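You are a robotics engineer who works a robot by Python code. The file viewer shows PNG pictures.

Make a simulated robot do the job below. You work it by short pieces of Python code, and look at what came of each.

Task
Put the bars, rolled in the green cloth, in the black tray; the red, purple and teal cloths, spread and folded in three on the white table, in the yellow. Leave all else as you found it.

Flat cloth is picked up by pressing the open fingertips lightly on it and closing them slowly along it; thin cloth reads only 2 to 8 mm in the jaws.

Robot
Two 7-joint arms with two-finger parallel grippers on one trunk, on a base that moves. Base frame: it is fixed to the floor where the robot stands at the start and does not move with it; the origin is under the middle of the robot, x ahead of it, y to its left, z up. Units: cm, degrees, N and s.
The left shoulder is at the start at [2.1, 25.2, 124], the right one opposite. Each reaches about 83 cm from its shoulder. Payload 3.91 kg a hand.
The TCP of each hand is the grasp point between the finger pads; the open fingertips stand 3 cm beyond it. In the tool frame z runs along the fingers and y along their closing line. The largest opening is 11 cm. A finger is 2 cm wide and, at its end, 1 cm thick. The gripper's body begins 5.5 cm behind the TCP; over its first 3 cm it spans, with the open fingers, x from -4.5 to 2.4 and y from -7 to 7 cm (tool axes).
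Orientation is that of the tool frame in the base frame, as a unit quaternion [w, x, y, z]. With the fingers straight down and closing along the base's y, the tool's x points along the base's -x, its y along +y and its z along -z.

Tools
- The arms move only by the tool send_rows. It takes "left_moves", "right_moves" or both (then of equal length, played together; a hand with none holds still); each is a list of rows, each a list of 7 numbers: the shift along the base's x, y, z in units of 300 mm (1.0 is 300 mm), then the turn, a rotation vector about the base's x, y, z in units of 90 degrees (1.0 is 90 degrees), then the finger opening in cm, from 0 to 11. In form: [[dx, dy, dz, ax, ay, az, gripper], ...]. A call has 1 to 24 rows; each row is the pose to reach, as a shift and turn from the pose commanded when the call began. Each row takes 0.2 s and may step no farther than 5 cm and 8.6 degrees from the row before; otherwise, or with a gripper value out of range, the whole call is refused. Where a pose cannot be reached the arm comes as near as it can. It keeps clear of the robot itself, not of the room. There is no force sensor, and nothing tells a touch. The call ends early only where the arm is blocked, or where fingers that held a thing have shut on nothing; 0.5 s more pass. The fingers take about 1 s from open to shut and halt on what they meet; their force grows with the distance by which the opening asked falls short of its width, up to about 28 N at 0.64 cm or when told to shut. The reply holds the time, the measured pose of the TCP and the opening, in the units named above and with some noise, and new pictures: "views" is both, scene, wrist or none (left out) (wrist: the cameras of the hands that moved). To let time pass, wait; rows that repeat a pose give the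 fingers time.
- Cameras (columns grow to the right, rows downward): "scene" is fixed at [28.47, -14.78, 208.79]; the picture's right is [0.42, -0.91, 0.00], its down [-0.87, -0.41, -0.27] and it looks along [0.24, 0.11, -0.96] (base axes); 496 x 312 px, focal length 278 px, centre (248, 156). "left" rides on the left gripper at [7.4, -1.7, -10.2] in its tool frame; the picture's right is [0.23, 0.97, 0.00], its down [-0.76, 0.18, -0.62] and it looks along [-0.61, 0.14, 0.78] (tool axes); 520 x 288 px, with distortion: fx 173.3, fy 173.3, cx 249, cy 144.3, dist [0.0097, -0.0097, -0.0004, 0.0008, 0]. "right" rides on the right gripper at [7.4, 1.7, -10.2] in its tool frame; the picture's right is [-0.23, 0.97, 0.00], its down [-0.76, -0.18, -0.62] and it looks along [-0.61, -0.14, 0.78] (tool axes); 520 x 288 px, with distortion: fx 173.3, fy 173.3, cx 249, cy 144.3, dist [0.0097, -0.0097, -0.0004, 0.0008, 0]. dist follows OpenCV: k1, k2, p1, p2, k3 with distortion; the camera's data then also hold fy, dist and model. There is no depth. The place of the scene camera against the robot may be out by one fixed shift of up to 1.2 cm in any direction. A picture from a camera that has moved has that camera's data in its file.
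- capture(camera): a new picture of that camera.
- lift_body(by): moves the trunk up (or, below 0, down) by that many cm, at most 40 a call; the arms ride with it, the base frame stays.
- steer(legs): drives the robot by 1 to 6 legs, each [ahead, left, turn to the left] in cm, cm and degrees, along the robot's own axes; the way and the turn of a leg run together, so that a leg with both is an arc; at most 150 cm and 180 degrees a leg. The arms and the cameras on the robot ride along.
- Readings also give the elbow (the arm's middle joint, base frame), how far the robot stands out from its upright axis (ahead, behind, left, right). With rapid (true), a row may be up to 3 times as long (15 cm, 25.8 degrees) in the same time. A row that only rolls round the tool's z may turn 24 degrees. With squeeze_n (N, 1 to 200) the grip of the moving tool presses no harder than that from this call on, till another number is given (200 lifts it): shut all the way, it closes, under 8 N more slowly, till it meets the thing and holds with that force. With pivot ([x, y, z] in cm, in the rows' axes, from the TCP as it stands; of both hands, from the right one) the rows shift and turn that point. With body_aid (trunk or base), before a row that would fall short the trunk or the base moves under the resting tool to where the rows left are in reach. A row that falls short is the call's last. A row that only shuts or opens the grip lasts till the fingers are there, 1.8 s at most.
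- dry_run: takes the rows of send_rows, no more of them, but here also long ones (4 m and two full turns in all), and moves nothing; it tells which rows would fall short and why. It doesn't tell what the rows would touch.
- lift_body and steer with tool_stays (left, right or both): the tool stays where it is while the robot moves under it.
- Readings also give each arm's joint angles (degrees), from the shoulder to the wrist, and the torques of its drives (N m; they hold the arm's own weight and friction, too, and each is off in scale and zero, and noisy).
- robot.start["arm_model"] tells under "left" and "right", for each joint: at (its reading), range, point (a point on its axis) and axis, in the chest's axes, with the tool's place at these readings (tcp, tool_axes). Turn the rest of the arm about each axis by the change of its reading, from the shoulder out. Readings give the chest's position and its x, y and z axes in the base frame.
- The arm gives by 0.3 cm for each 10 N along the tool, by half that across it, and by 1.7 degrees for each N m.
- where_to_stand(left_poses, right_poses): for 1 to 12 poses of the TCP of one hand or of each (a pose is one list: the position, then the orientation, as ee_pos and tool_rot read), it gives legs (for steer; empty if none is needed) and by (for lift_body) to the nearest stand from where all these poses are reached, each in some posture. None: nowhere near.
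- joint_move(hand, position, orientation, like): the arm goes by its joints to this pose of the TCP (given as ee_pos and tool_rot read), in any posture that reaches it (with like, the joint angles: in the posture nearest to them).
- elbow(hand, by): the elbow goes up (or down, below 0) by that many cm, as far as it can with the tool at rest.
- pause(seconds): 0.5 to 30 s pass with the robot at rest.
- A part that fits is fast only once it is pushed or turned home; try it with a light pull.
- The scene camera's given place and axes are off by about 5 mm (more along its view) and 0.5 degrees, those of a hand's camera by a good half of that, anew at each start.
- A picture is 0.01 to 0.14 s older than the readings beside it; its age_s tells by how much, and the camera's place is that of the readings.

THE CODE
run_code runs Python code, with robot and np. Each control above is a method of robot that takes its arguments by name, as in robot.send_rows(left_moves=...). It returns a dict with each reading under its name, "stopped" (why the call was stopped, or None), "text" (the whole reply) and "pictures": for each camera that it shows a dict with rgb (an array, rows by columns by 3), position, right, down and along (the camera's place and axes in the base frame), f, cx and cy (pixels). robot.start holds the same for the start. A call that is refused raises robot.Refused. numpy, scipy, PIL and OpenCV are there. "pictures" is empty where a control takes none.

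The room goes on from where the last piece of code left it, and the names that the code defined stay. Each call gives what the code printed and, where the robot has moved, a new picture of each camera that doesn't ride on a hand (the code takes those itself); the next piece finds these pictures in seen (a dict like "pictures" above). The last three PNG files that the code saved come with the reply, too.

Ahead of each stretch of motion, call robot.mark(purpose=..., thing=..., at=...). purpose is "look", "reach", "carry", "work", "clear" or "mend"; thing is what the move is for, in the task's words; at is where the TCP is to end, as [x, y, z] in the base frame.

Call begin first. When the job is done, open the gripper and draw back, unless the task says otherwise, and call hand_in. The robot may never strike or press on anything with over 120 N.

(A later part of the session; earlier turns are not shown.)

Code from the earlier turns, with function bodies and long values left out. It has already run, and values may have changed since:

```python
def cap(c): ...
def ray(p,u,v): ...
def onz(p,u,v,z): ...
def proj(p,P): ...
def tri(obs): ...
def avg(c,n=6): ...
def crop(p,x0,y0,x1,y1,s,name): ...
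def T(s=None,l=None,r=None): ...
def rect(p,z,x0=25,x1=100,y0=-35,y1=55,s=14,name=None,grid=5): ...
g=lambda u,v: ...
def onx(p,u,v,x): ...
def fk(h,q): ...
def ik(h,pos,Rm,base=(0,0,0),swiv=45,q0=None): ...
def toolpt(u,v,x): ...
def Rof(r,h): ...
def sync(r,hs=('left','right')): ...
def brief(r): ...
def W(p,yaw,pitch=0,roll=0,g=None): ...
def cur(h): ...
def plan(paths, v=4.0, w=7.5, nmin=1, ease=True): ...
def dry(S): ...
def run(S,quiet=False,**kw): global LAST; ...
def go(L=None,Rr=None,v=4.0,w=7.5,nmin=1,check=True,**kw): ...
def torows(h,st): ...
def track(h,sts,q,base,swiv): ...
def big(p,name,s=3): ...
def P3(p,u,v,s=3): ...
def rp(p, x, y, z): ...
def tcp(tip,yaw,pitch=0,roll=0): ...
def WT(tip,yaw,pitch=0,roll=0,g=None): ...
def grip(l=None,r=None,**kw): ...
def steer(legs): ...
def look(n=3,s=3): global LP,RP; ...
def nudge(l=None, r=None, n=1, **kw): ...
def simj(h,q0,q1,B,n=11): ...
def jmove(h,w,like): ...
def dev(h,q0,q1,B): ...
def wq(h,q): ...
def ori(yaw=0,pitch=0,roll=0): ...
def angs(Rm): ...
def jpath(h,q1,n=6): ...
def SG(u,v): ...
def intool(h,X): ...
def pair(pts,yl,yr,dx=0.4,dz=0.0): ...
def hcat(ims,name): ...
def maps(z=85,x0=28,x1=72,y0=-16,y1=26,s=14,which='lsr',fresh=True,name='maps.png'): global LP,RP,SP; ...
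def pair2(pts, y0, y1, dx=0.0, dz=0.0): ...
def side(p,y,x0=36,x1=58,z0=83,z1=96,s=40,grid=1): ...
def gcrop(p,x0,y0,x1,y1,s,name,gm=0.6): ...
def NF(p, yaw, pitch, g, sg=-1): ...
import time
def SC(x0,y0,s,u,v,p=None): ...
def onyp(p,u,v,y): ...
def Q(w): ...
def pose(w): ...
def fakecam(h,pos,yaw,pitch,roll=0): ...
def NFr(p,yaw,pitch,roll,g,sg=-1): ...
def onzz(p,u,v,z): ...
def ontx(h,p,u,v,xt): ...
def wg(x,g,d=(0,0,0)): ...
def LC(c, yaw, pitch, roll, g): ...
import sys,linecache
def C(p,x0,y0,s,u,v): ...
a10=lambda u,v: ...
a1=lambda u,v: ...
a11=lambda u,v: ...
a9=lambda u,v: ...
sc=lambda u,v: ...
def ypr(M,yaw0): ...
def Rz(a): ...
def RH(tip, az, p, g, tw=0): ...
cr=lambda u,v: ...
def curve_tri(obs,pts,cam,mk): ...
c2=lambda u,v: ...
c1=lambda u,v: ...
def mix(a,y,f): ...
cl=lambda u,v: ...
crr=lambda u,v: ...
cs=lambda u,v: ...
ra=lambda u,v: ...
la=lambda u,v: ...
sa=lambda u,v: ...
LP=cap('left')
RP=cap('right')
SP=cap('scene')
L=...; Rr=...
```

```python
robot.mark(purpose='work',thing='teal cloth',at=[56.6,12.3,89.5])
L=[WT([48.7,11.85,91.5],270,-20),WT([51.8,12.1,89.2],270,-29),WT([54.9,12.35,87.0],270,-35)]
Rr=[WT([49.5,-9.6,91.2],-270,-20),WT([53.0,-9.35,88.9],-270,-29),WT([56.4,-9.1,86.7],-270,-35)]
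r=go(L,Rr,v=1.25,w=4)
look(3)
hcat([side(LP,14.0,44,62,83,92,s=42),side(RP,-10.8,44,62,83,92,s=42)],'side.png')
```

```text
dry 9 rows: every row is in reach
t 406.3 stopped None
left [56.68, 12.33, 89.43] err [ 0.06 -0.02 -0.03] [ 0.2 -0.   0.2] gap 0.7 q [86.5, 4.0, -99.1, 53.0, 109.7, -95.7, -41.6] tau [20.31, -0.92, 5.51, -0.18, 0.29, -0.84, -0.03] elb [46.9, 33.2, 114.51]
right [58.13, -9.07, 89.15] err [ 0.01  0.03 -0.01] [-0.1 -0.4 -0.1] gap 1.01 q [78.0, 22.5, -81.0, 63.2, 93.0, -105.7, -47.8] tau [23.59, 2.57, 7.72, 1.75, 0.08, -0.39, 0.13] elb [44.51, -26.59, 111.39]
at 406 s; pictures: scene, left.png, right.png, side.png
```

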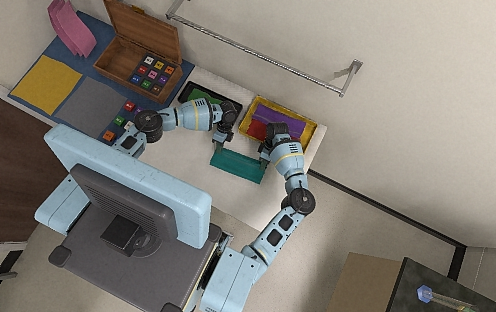

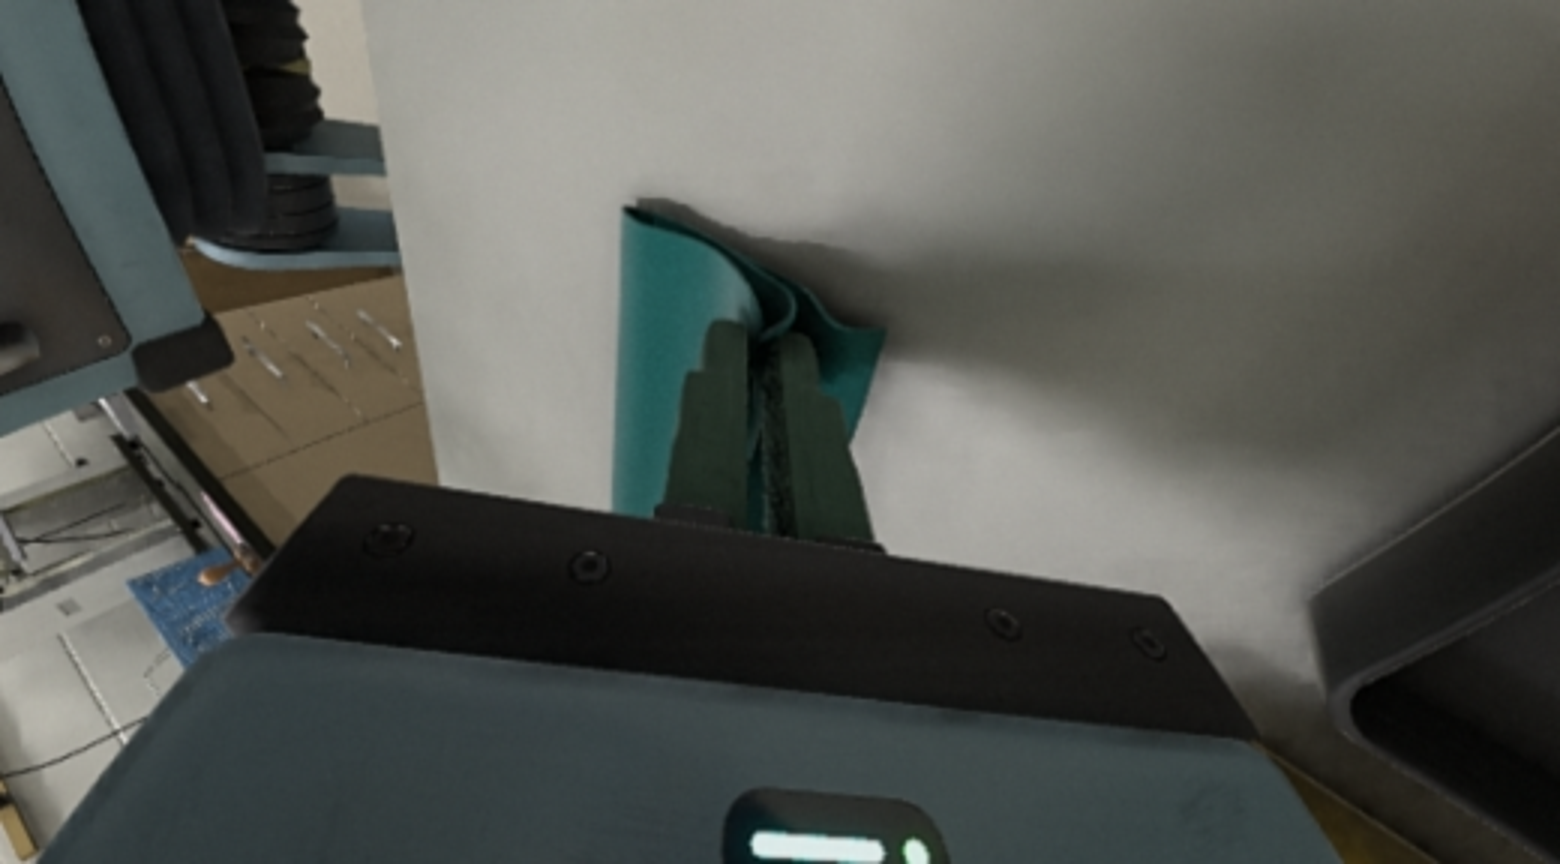

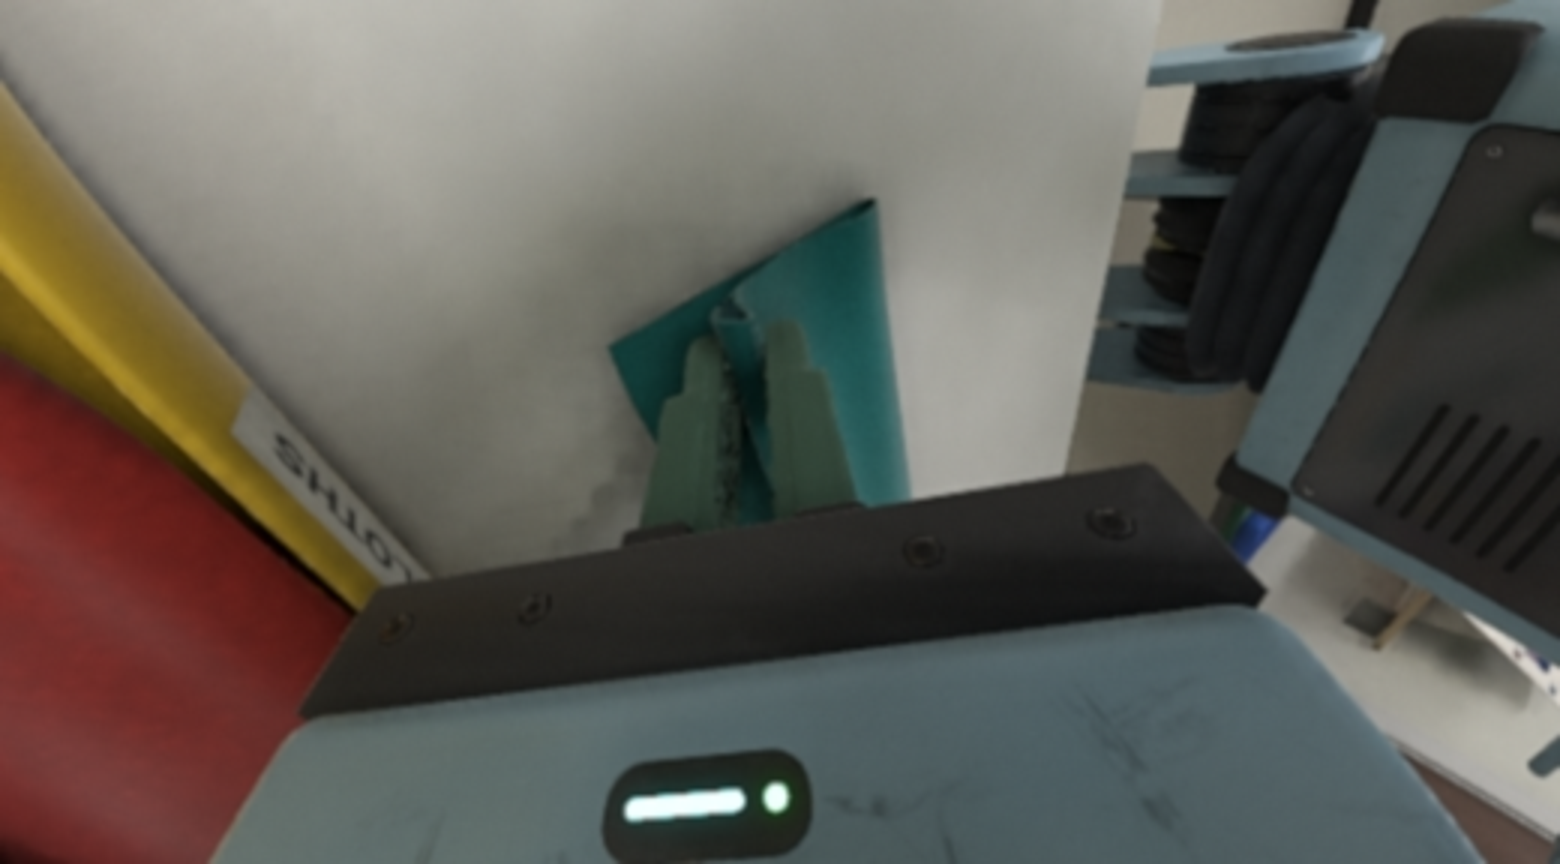

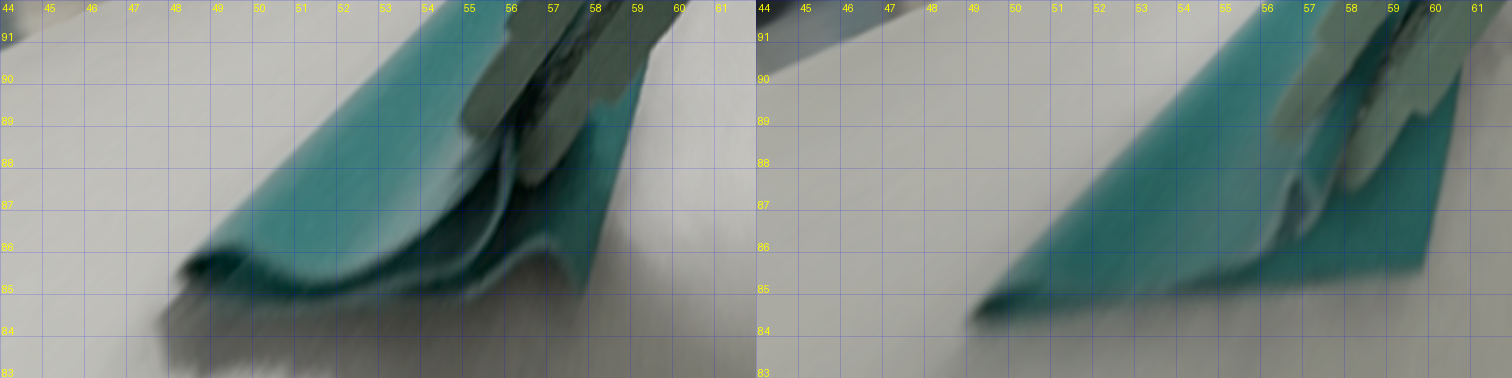

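```python
robot.mark(purpose='clear',thing='teal cloth',at=[57.4,12.1,91.2])
L=[WT([55.15,12.35,86.9],270,-35,0,0),WT([56.0,12.35,87.3],270,-24,0,2.6),WT([57.0,12.1,88.2],270,-8,0,5.6)]
Rr=[WT([56.95,-9.1,86.6],-270,-35,0,0),WT([57.8,-9.1,87.0],-270,-24,0,2.6),WT([58.7,-8.8,87.9],-270,-8,0,5.6)]
r=go(L,Rr,v=0.6,w=4)
look(3);SP=avg('scene',3)
hcat([rect(p,85.2,44,66,-16,20,s=14) for p in (LP,RP,SP)],'m2.png')
```

```text
dry 8 rows: every row is in reach
t 408.9 stopped None
left [57.47, 12.04, 91.1] err [ 0.05 -0.06 -0.07] [ 0.2 -0.2 -0.1] gap 5.71 q [94.2, 13.5, -103.7, 82.6, 91.5, -76.6, -21.5] tau [19.61, -1.07, 7.75, 0.17, 0.16, -0.19, 0.0] elb [47.39, 38.7, 118.8]
right [59.18, -8.78, 90.86] err [ 0.06  0.02 -0.01] [-0.  -0.2 -0.1] gap 5.6 q [79.2, 33.6, -81.7, 90.1, 77.6, -89.8, -34.1] tau [21.57, 0.9, 8.9, 1.64, 0.03, -0.04, 0.02] elb [42.39, -32.6, 113.1]
at 409 s; pictures: scene, left.png, right.png, m2.png
```

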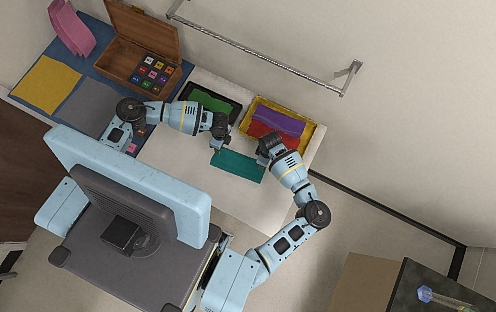

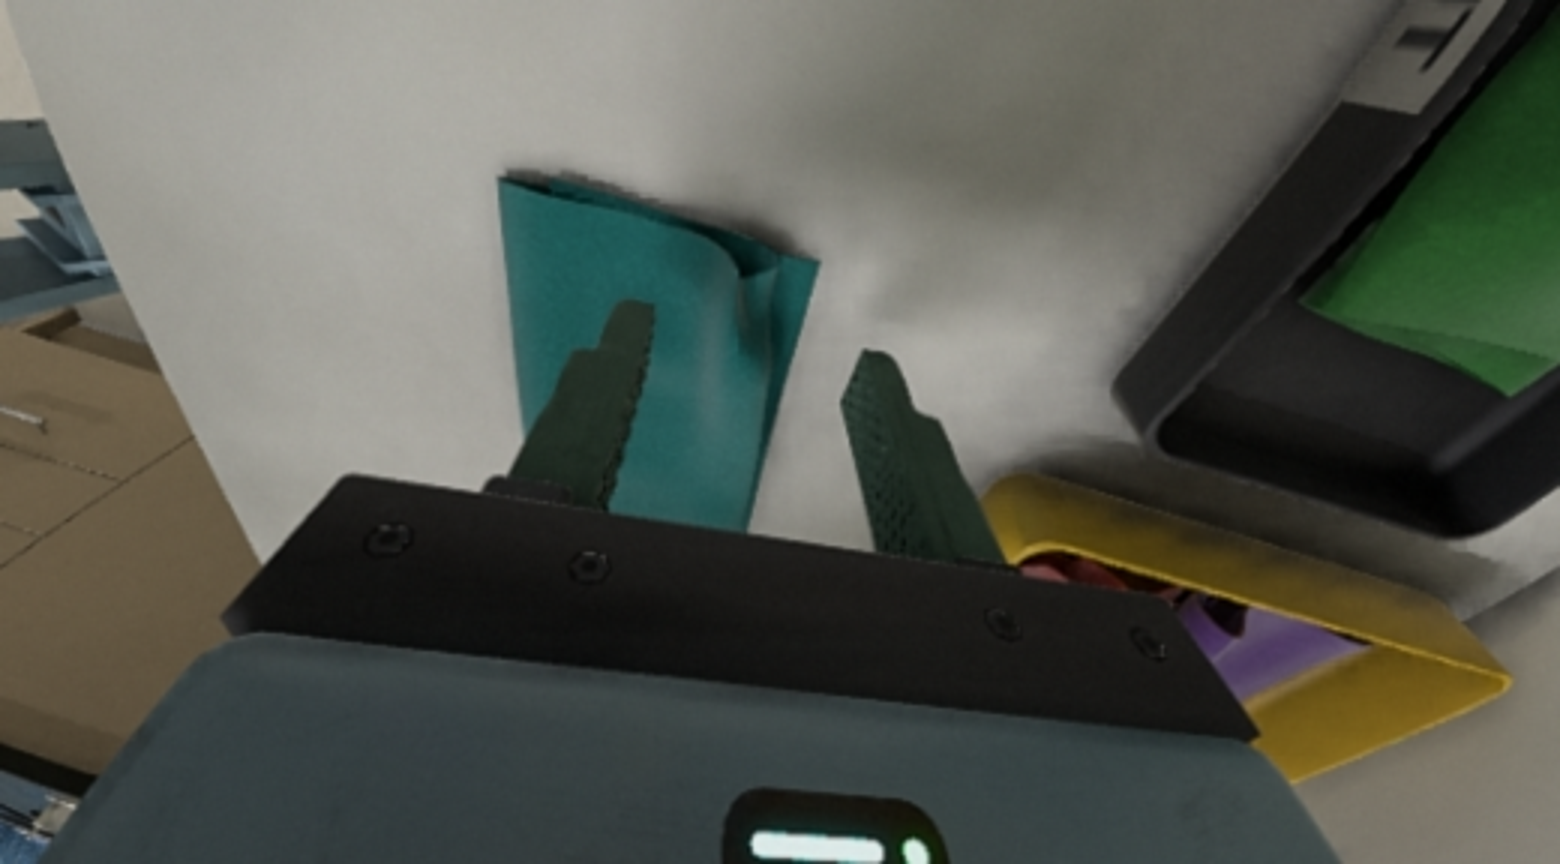

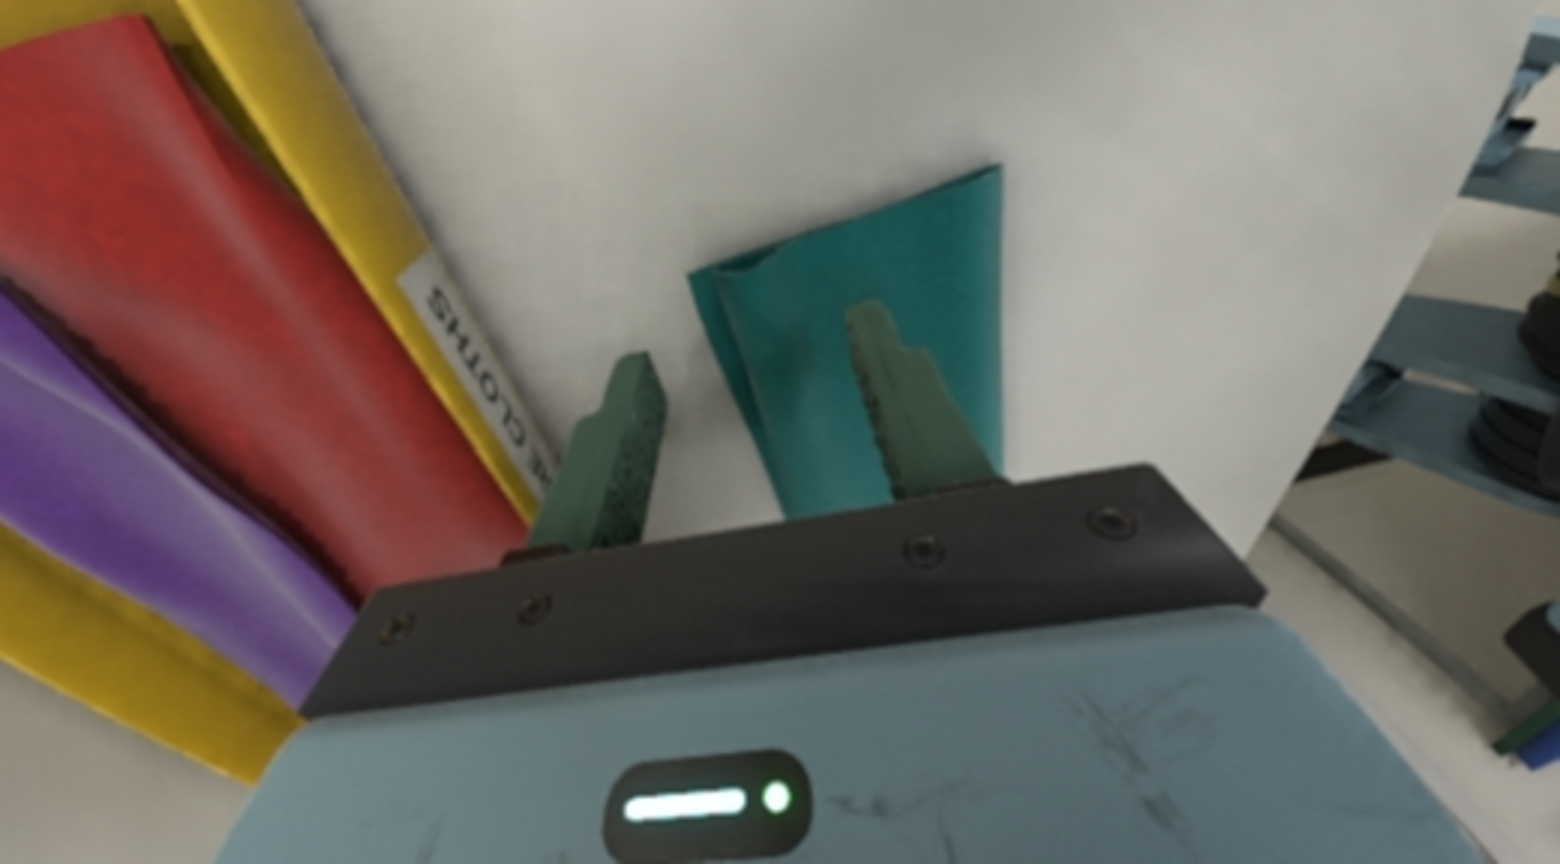

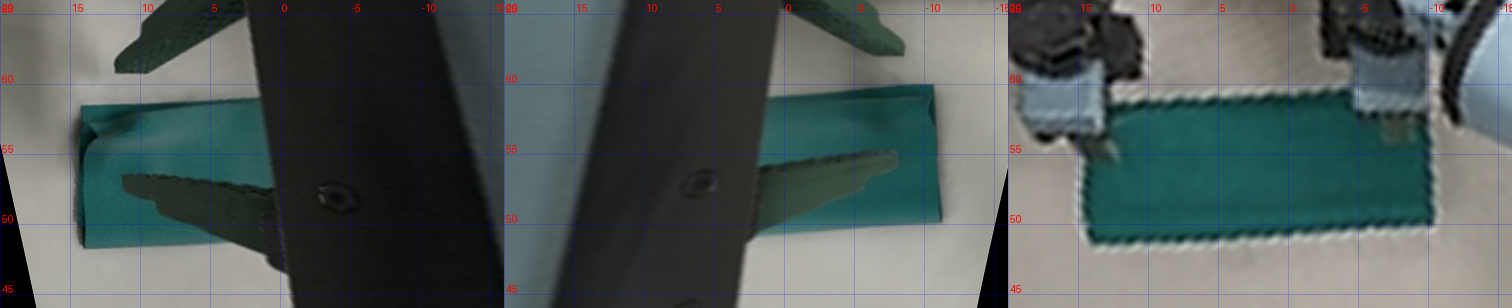

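```python
hcat([gcrop(LP,200,55,290,180,7,None,0.55),gcrop(RP,220,55,310,180,7,None,0.55)],'crop.png')
for n,p,pts in (('L',LP,[(820,262,85.0),(800,330,85),(780,400,85),(748,530,85),(778,268,85.8),(772,330,86),(772,380,86),(740,275,86.8),(500,179,85.6)]),('R',RP,[(688,275,84.85),(716,340,84.85),(745,420,84.85),(785,518,84.85),(718,273,85.5),(735,335,85.6),(755,395,85.6),(1001,165,85.3)])):
    for u,v,z in pts: print(n,u,v,np.round(onzz(p,u,v,z),2))
```

```text
L 820 262 [58.5 14.1 85. ]
L 800 330 [58.5 11.7 85. ]
L 780 400 [58.6  8.8 85. ]
L 748 530 [59.1  1.4 85. ]
L 778 268 [57.3 13.9 85.8]
L 772 330 [57.6 11.9 86. ]
L 772 380 [58.1 10.1 86. ]
L 740 275 [56.2 13.7 86.8]
L 500 179 [48.5 14.1 85.6]
R 688 275 [ 59.9 -10.5  84.8]
R 716 340 [59.7 -8.1 84.8]
R 745 420 [59.5 -4.5 84.8]
R 785 518 [59.   1.4 84.8]
R 718 273 [ 59.  -10.6  85.5]
R 735 335 [59.  -8.5 85.6]
R 755 395 [58.9 -6.  85.6]
R 1001 165 [ 50.2 -11.3  85.3]
at 409 s; pictures: crop.png
```

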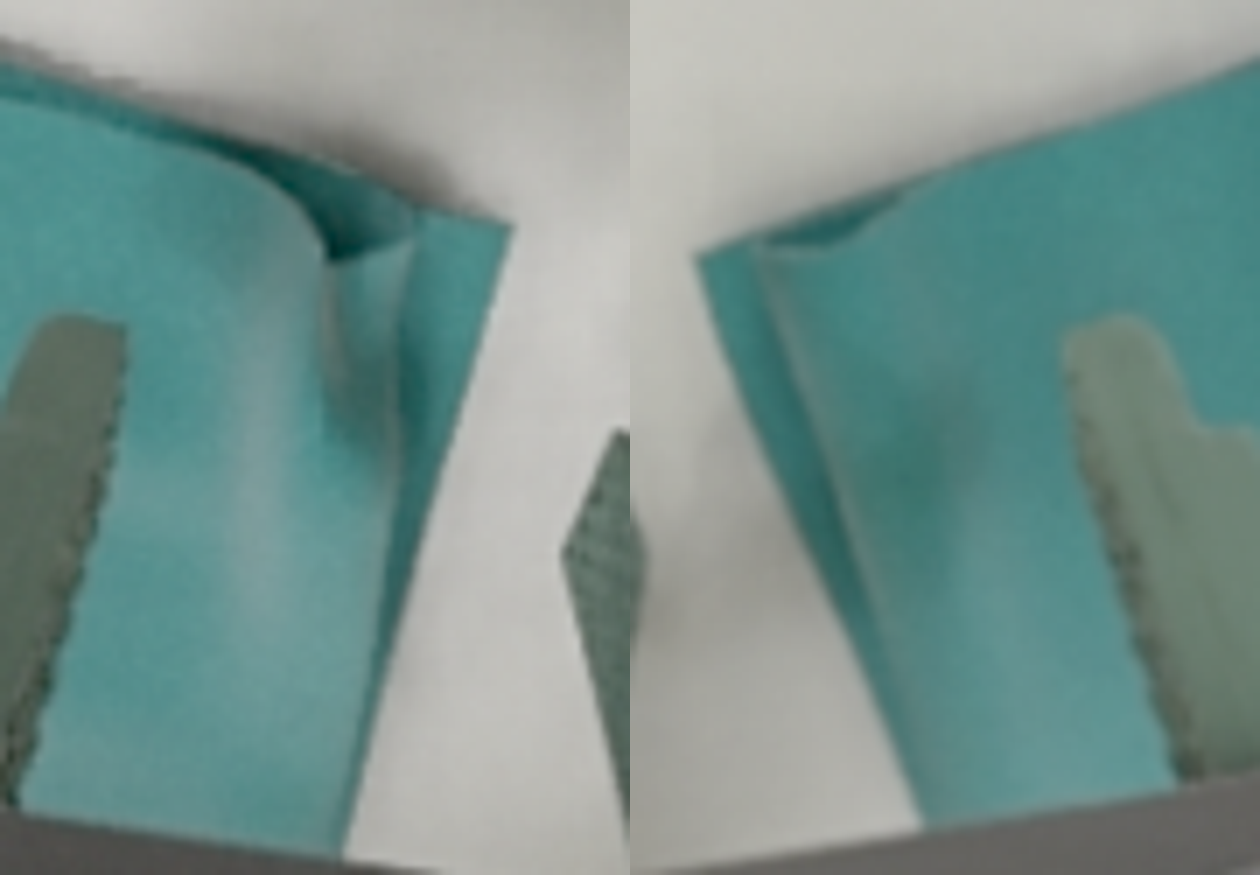

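```python
robot.mark(purpose='reach',thing='teal cloth',at=[55.3,10.4,88.0])
L=[WT([56.75,10.6,86.6],270,-4,0,4.9),WT([56.6,10.4,85.0],270,-3.2,0,4.8)]
Rr=[WT([57.9,-7.4,86.3],-270,-4,0,4.9),WT([57.72,-7.2,84.82],-270,-3.2,0,4.8)]
r=go(L,Rr,v=[1.3,0.6],w=4)
LP=avg('left',2);RP=avg('right',2)
hcat([gcrop(LP,190,70,320,170,6,None),gcrop(RP,180,70,310,170,6,None)],'a.png')
L=[WT([56.4,10.4,84.95],270,-3.0,0,4.2),WT([55.85,10.4,84.95],270,-4.5,0,2.5)]
Rr=[WT([57.5,-7.2,84.77],-270,-3.0,0,4.2),WT([56.95,-7.2,84.77],-270,-4.5,0,2.5)]
r=run(plan({'left':L,'right':Rr},v=0.15,w=4,ease=False))
LP=avg('left',2);RP=avg('right',2)
hcat([gcrop(LP,200,70,310,160,7,None),gcrop(RP,190,70,300,160,7,None)],'crop.png')
```

```text
dry 5 rows: every row is in reach
t 410.2 stopped None
left [56.83, 10.39, 87.99] err [ 0.06 -0.01 -0.01] [ 0.2  0.1 -0.1] gap 4.9 q [92.6, 10.9, -107.2, 83.1, 85.7, -71.3, -16.5] tau [17.77, -1.43, 6.96, 0.04, 0.02, -0.07, 0.04] elb [47.37, 37.3, 117.69]
right [57.93, -7.19, 87.84] err [0.04 0.01 0.02] [ 0.1  0.3 -0. ] gap 4.9 q [76.1, 33.2, -83.6, 93.6, 70.8, -85.1, -29.6] tau [20.41, 1.11, 8.45, 1.76, 0.02, -0.03, 0.04] elb [41.79, -32.39, 111.5]
t 411.9 stopped None
left [56.26, 10.37, 88.01] err [ 0.17 -0.03  0.07] [ 0.3 -0.1 -0.1] gap 2.52 q [92.4, 11.0, -106.9, 83.5, 86.5, -72.0, -16.5] tau [17.24, -1.17, 6.36, 0.3, 0.13, -0.19, 0.01] elb [47.39, 37.32, 117.62]
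right [57.26, -7.18, 87.85] err [0.07 0.02 0.09] [-0.1  0.1  0.1] gap 2.52 q [75.9, 33.4, -83.5, 94.3, 71.5, -85.8, -29.1] tau [19.84, 1.15, 8.28, 1.86, 0.09, -0.03, 0.0] elb [41.71, -32.5, 111.4]
at 412 s; pictures: scene, a.png, crop.png
```

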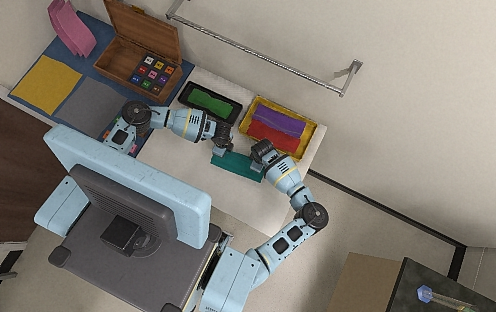

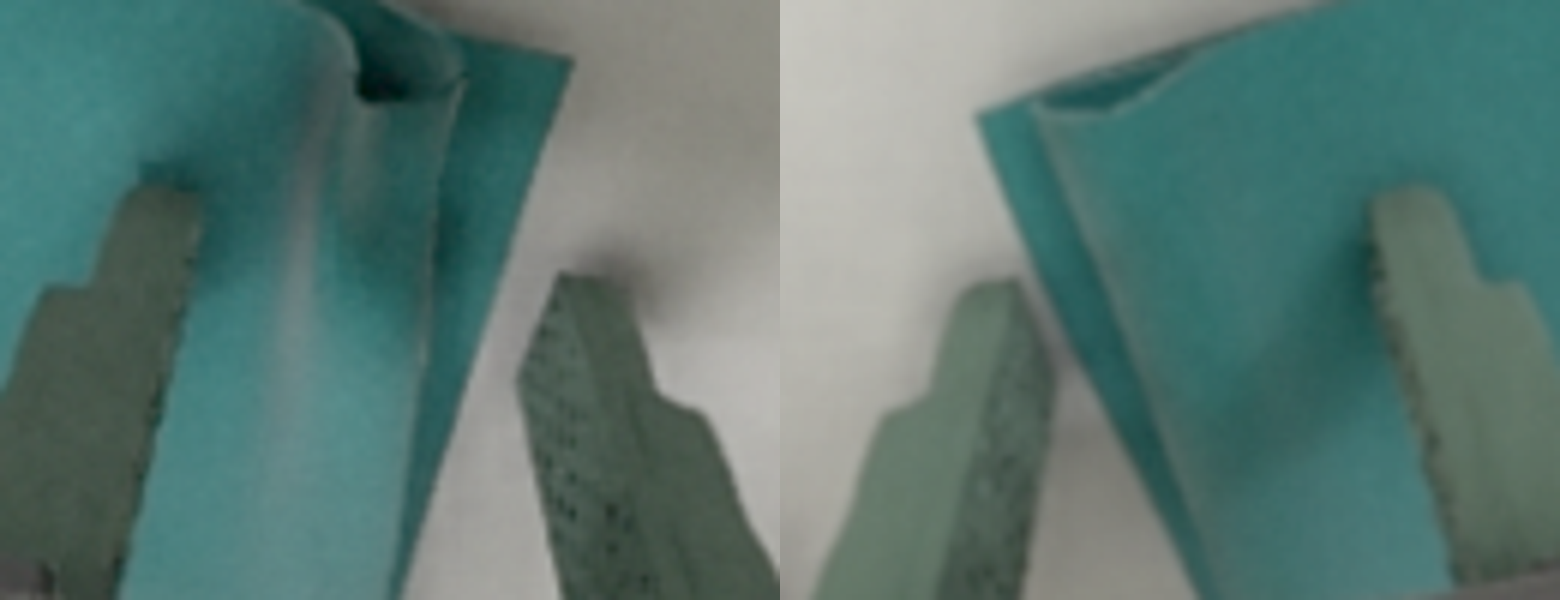

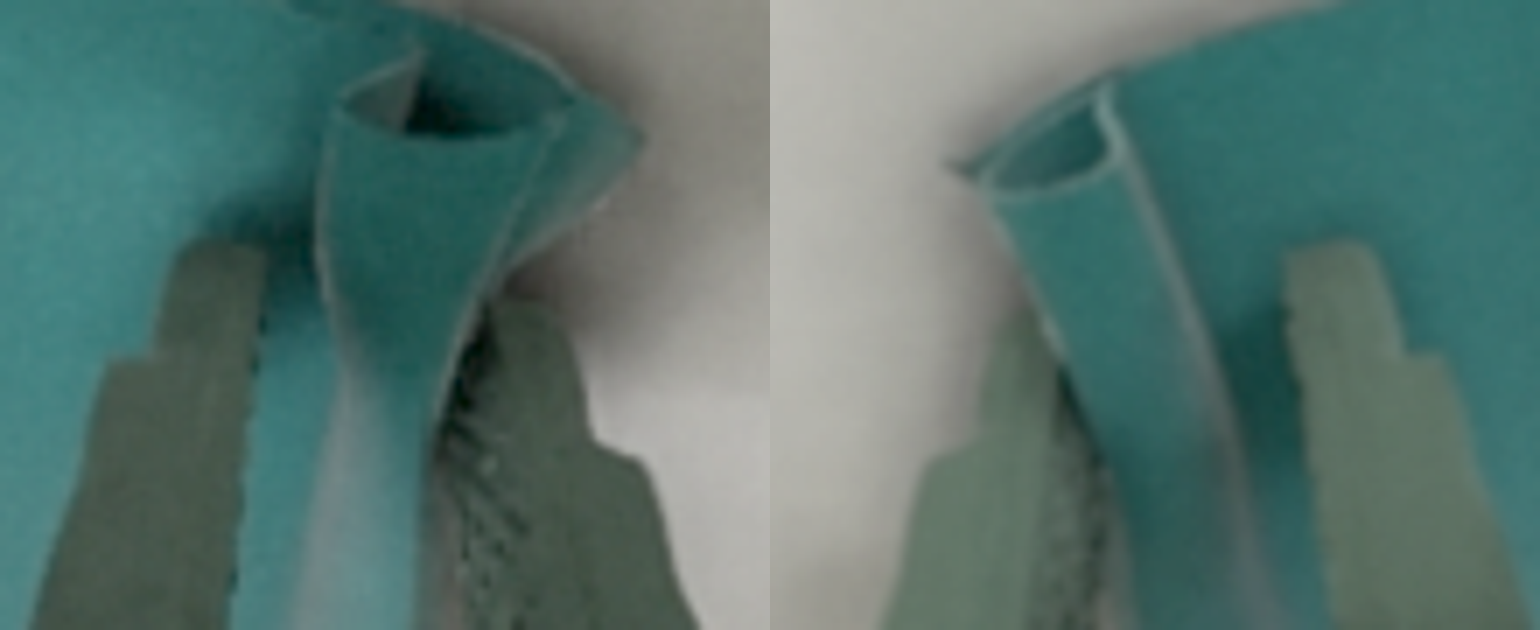

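```python
L=[WT([55.1,10.4,84.98],270,-5,0,0)];Rr=[WT([56.2,-7.2,84.8],-270,-5,0,0)]
r=run(plan({'left':L,'right':Rr},v=0.14,w=4,ease=False))
LP=avg('left',2);RP=avg('right',2)
hcat([gcrop(LP,200,70,310,160,7,None),gcrop(RP,190,70,300,160,7,None)],'a.png')
```

```text
t 413.4 stopped None
left [55.42, 10.35, 88.06] err [ 0.06 -0.05  0.09] [-0.1 -0.1  0. ] gap 0.42 q [92.3, 11.7, -106.7, 85.4, 86.4, -71.9, -15.4] tau [18.07, -0.35, 6.7, 0.44, 0.16, -0.26, -0.01] elb [47.4, 37.7, 117.51]
right [56.54, -7.18, 87.95] err [0.08 0.02 0.16] [-0.2 -0.1  0. ] gap 0.42 q [75.7, 33.9, -83.5, 95.9, 71.6, -86.3, -28.1] tau [18.54, 2.34, 7.68, 2.09, -0.04, -0.11, 0.12] elb [41.6, -32.7, 111.3]
at 413 s; pictures: scene, a.png
```

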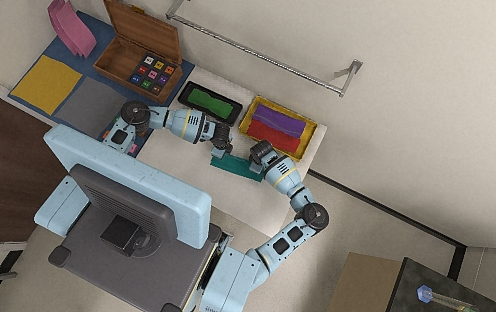

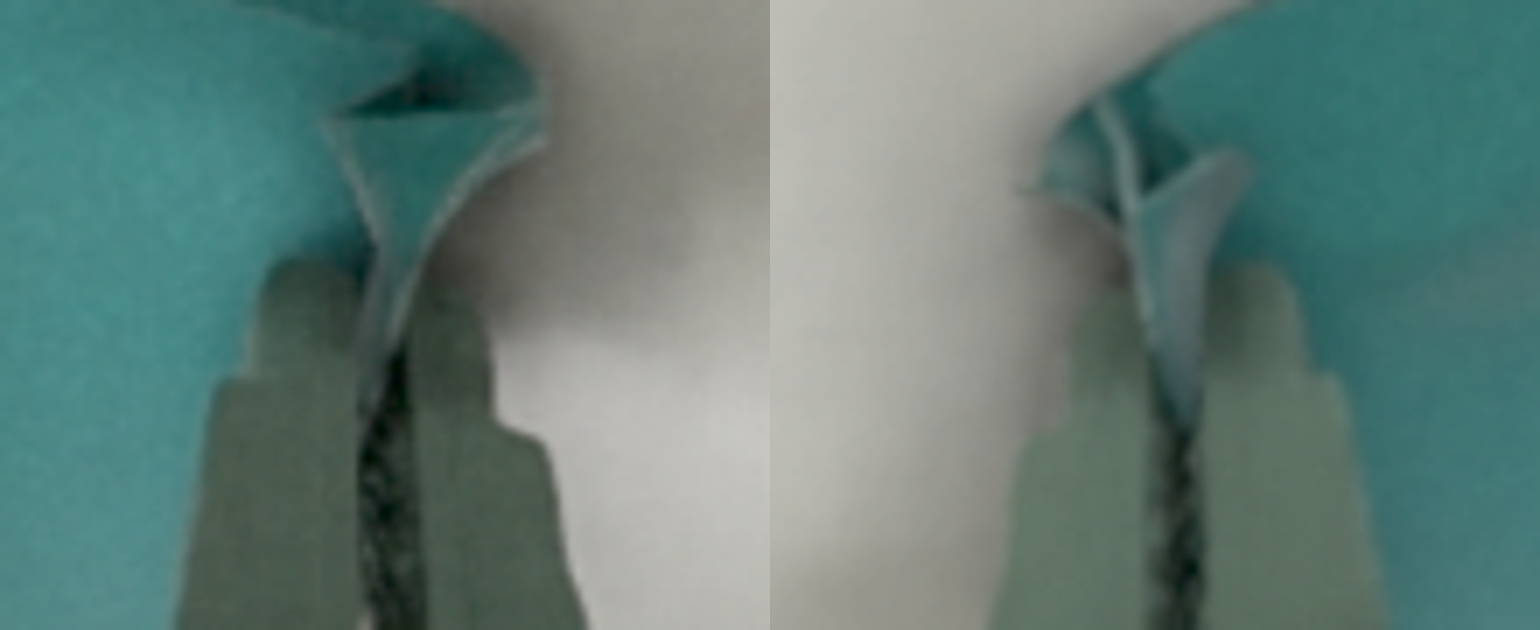

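```python
robot.mark(purpose='carry',thing='teal cloth',at=[80.2,2.4,91.8])
r=go([WT([54.6,10.35,87.8],270,-5,0,0)],[WT([55.7,-7.25,87.65],-270,-5,0,0)],v=1.0,w=4)
LP=cap('left');RP=cap('right')
hcat([gcrop(LP,170,50,320,170,5,None),gcrop(RP,190,50,340,170,5,None)],'a.png')
```

```text
dry 3 rows: every row is in reach
t 414.4 stopped None
left [54.93, 10.37, 90.76] err [ 0.07  0.02 -0.03] [-0.1 -0.1  0. ] gap 0.38 q [94.7, 12.9, -105.1, 89.1, 87.6, -74.3, -13.5] tau [19.44, -1.16, 8.14, 0.08, 0.18, -0.29, -0.04] elb [47.59, 38.4, 118.88]
right [56.0, -7.23, 90.69] err [0.04 0.02 0.05] [-0.2 -0.1  0. ] gap 0.38 q [78.6, 35.4, -83.4, 99.7, 74.2, -88.4, -26.0] tau [20.93, 2.21, 9.43, 1.64, 0.11, -0.11, 0.12] elb [41.79, -33.5, 112.8]
at 414 s; pictures: scene, a.png
```

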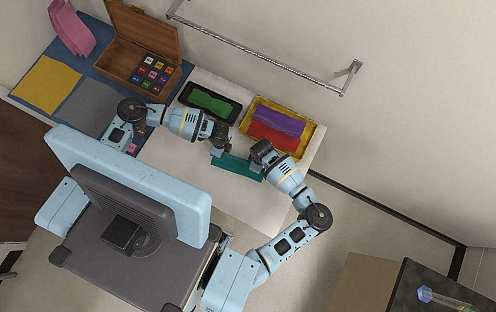

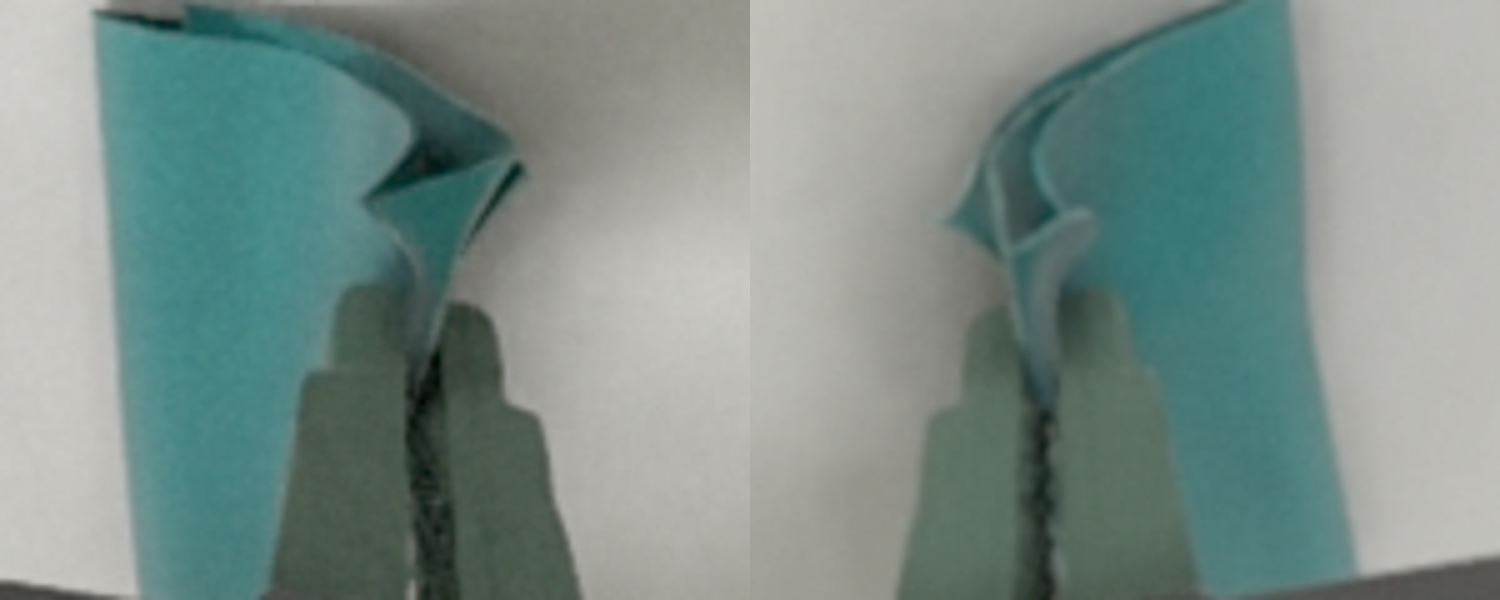

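```python
pts=[(55,93,-2,-2,9.2,-2),(58.5,96.5,2,2,5.0,-6),(65,97.3,7,6,2.0,-9),(70.5,96.8,11,8,1.8,-10),(74.2,95.2,15,10,1.8,-10),(77.4,93.2,21,12,1.8,-10.5),(80.1,91.2,29,15,1.8,-11),(81.9,89.5,35,18,1.9,-12)]
dxs=[0.9,0.6,0.2,0,-0.1,-0.3,-0.4,-0.5]
L=[WT([x,y,z],270,pl,ro,0) for x,z,pl,pr,y,ro in pts]
Rr=[WT([x+d,y-17.6,z-.25],-270,pr,0,0) for (x,z,pl,pr,y,ro),d in zip(pts,dxs)]
r=go(L,Rr,v=[1.8,2.2,2.2,2.0,1.5,1.2,1.1,1.0],w=4)
look(3)
a=side(LP,5.6,67,89,83,93,s=60);a.save('sideL.png')
```

```text
dry 23 rows: every row is in reach
t 419.4 stopped None
left [80.35, 2.45, 91.9] err [ 0.13 -0.07 -0.  ] [0.  0.1 0.2] gap 0.38 q [87.7, -12.4, -100.6, 28.2, 70.3, -41.1, -41.0] tau [21.7, -1.59, 3.53, -0.59, -0.33, 0.26, 0.04] elb [45.6, 23.69, 115.6]
right [80.52, -15.64, 92.12] err [0.05 0.06 0.02] [-0.3 -0.1  0. ] gap 0.42 q [84.5, 21.1, -78.1, 46.8, 65.7, -66.6, -62.5] tau [26.55, 2.36, 6.63, 1.89, -0.41, 0.23, 0.11] elb [46.02, -25.9, 114.92]
at 419 s; pictures: scene, left.png, right.png, sideL.png
```

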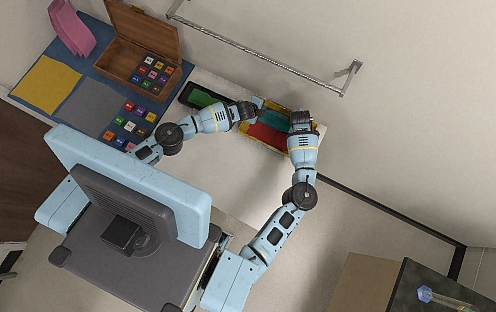

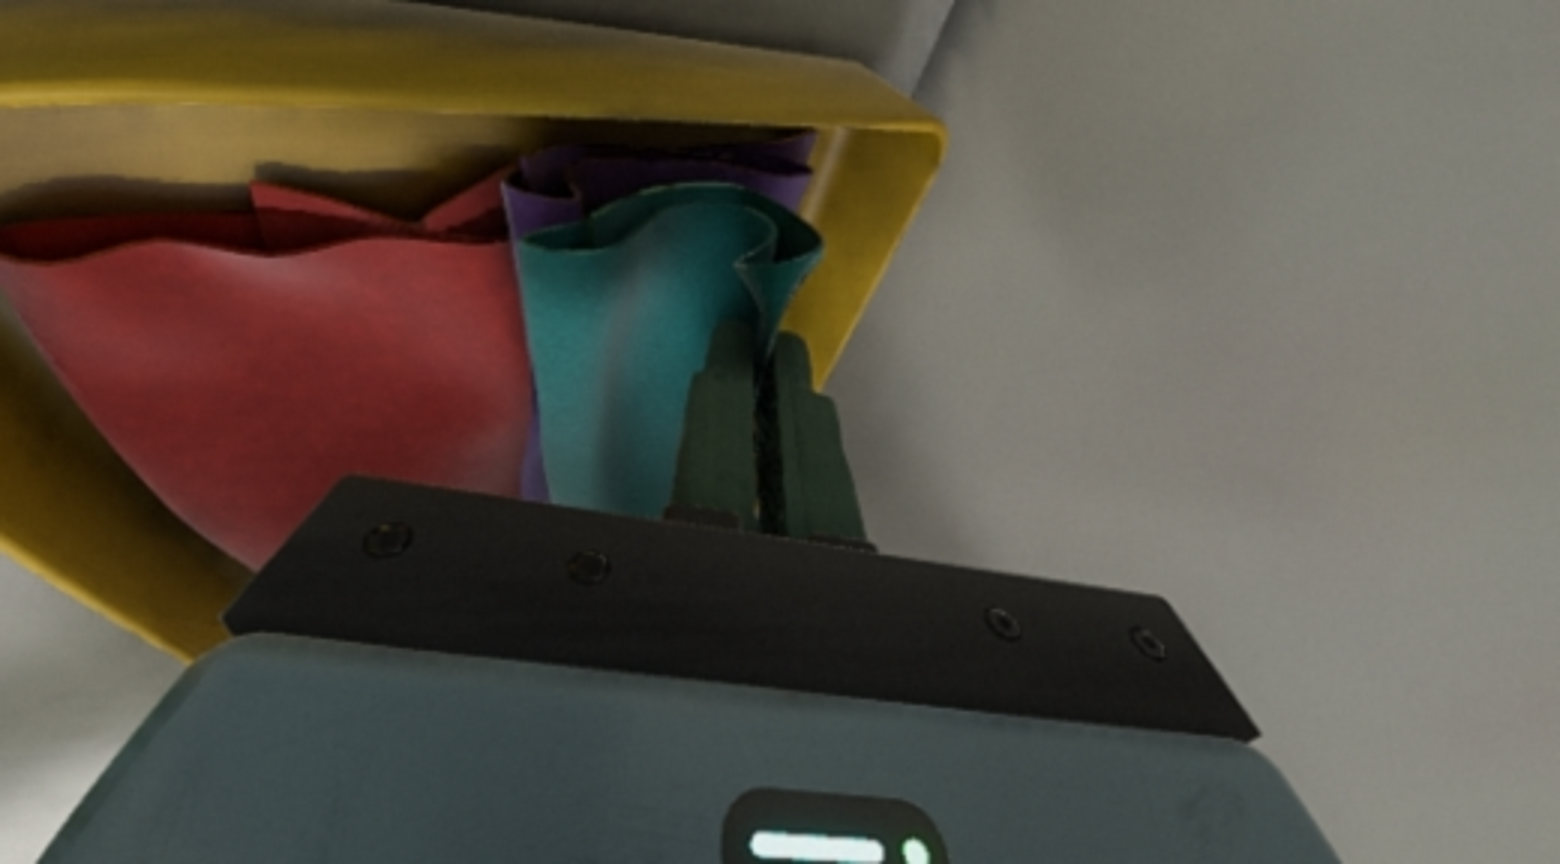

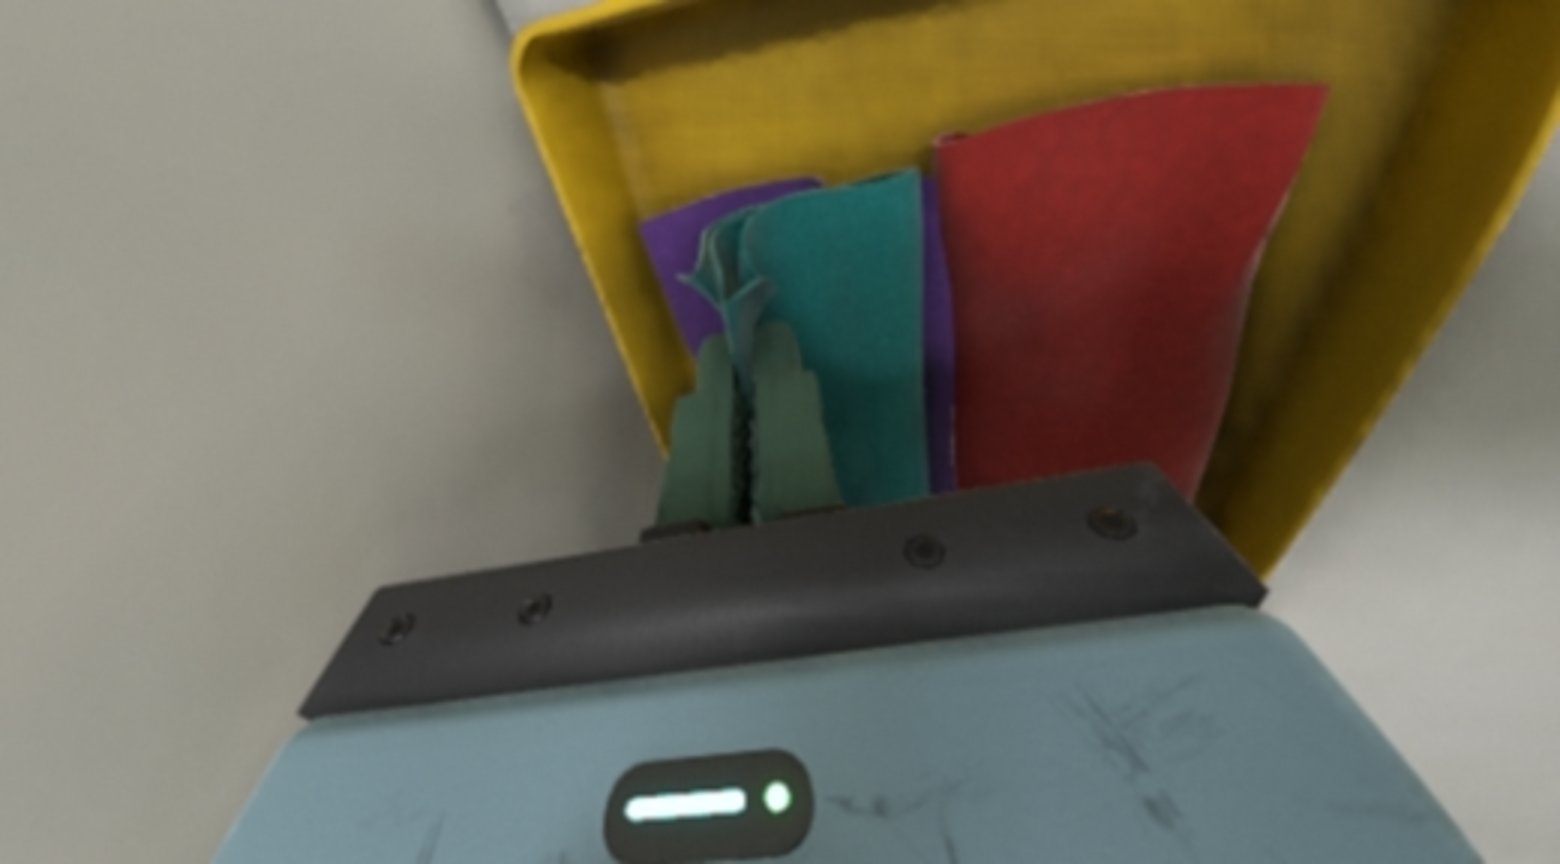

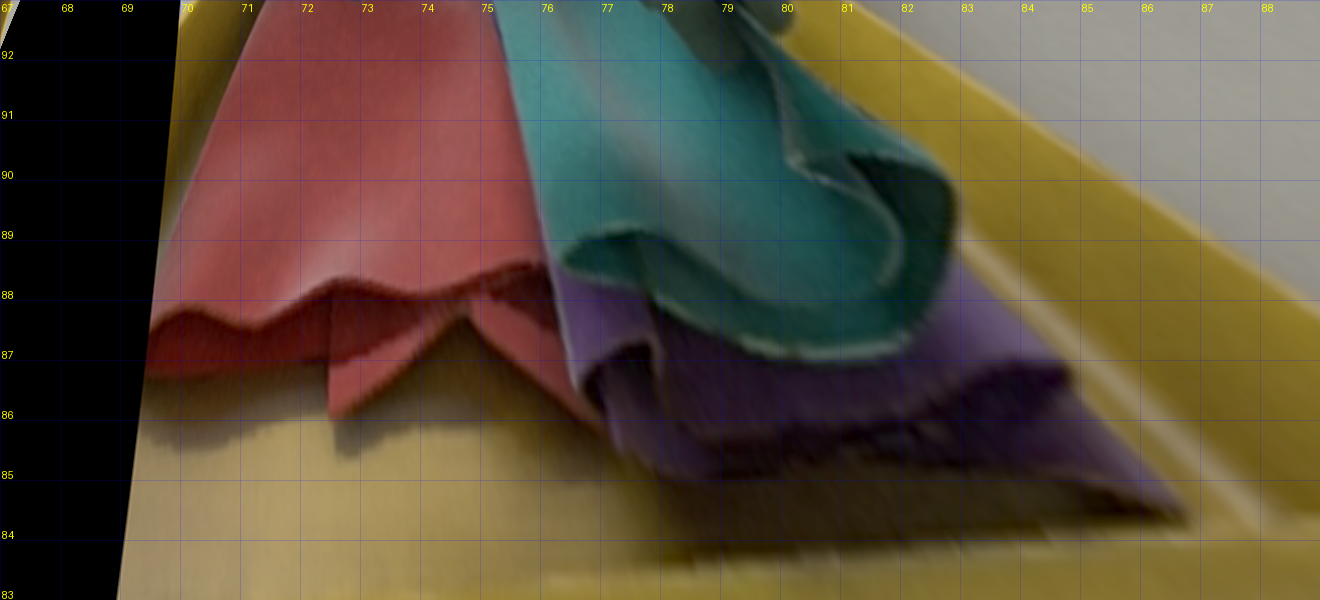

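```python
robot.mark(purpose='clear',thing='teal cloth',at=[80,3,95])
L=[WT([82.3,1.9,89.8],270,36,-12,2.4),WT([82.4,2.1,90.9],270,35,-12,5.5),WT([81.6,2.8,92.8],270,32,-12,8)]
Rr=[WT([82.0,-15.7,89.5],-270,16,0,2.4),WT([82.4,-15.7,90.4],-270,16,0,5.5),WT([81.9,-15.7,92.5],-270,16,0,8)]
r=go(L,Rr,v=1.2,w=4)
time.sleep(0.5)
look(3)
a=side(LP,5.3,67,89,83,93,s=60);a.save('sideL.png')
```

```text
dry 5 rows: every row is in reach
t 420.9 stopped None
left [80.15, 3.37, 95.23] err [ 0.11 -0.05 -0.06] [-0.1 -0.   0.2] gap 8.01 q [92.8, -8.3, -102.0, 35.9, 75.7, -45.8, -39.9] tau [22.76, -0.91, 4.68, -0.88, -0.27, 0.23, 0.04] elb [46.89, 26.09, 118.23]
right [81.17, -15.74, 95.32] err [ 0.1  -0.04 -0.06] [ 0.1 -0.  -0.1] gap 8.01 q [87.7, 19.6, -76.5, 43.4, 68.0, -71.1, -65.6] tau [27.92, 0.64, 6.65, 1.92, -0.11, 0.24, -0.04] elb [46.59, -25.01, 116.58]
at 421 s; pictures: scene, left.png, right.png, sideL.png
```

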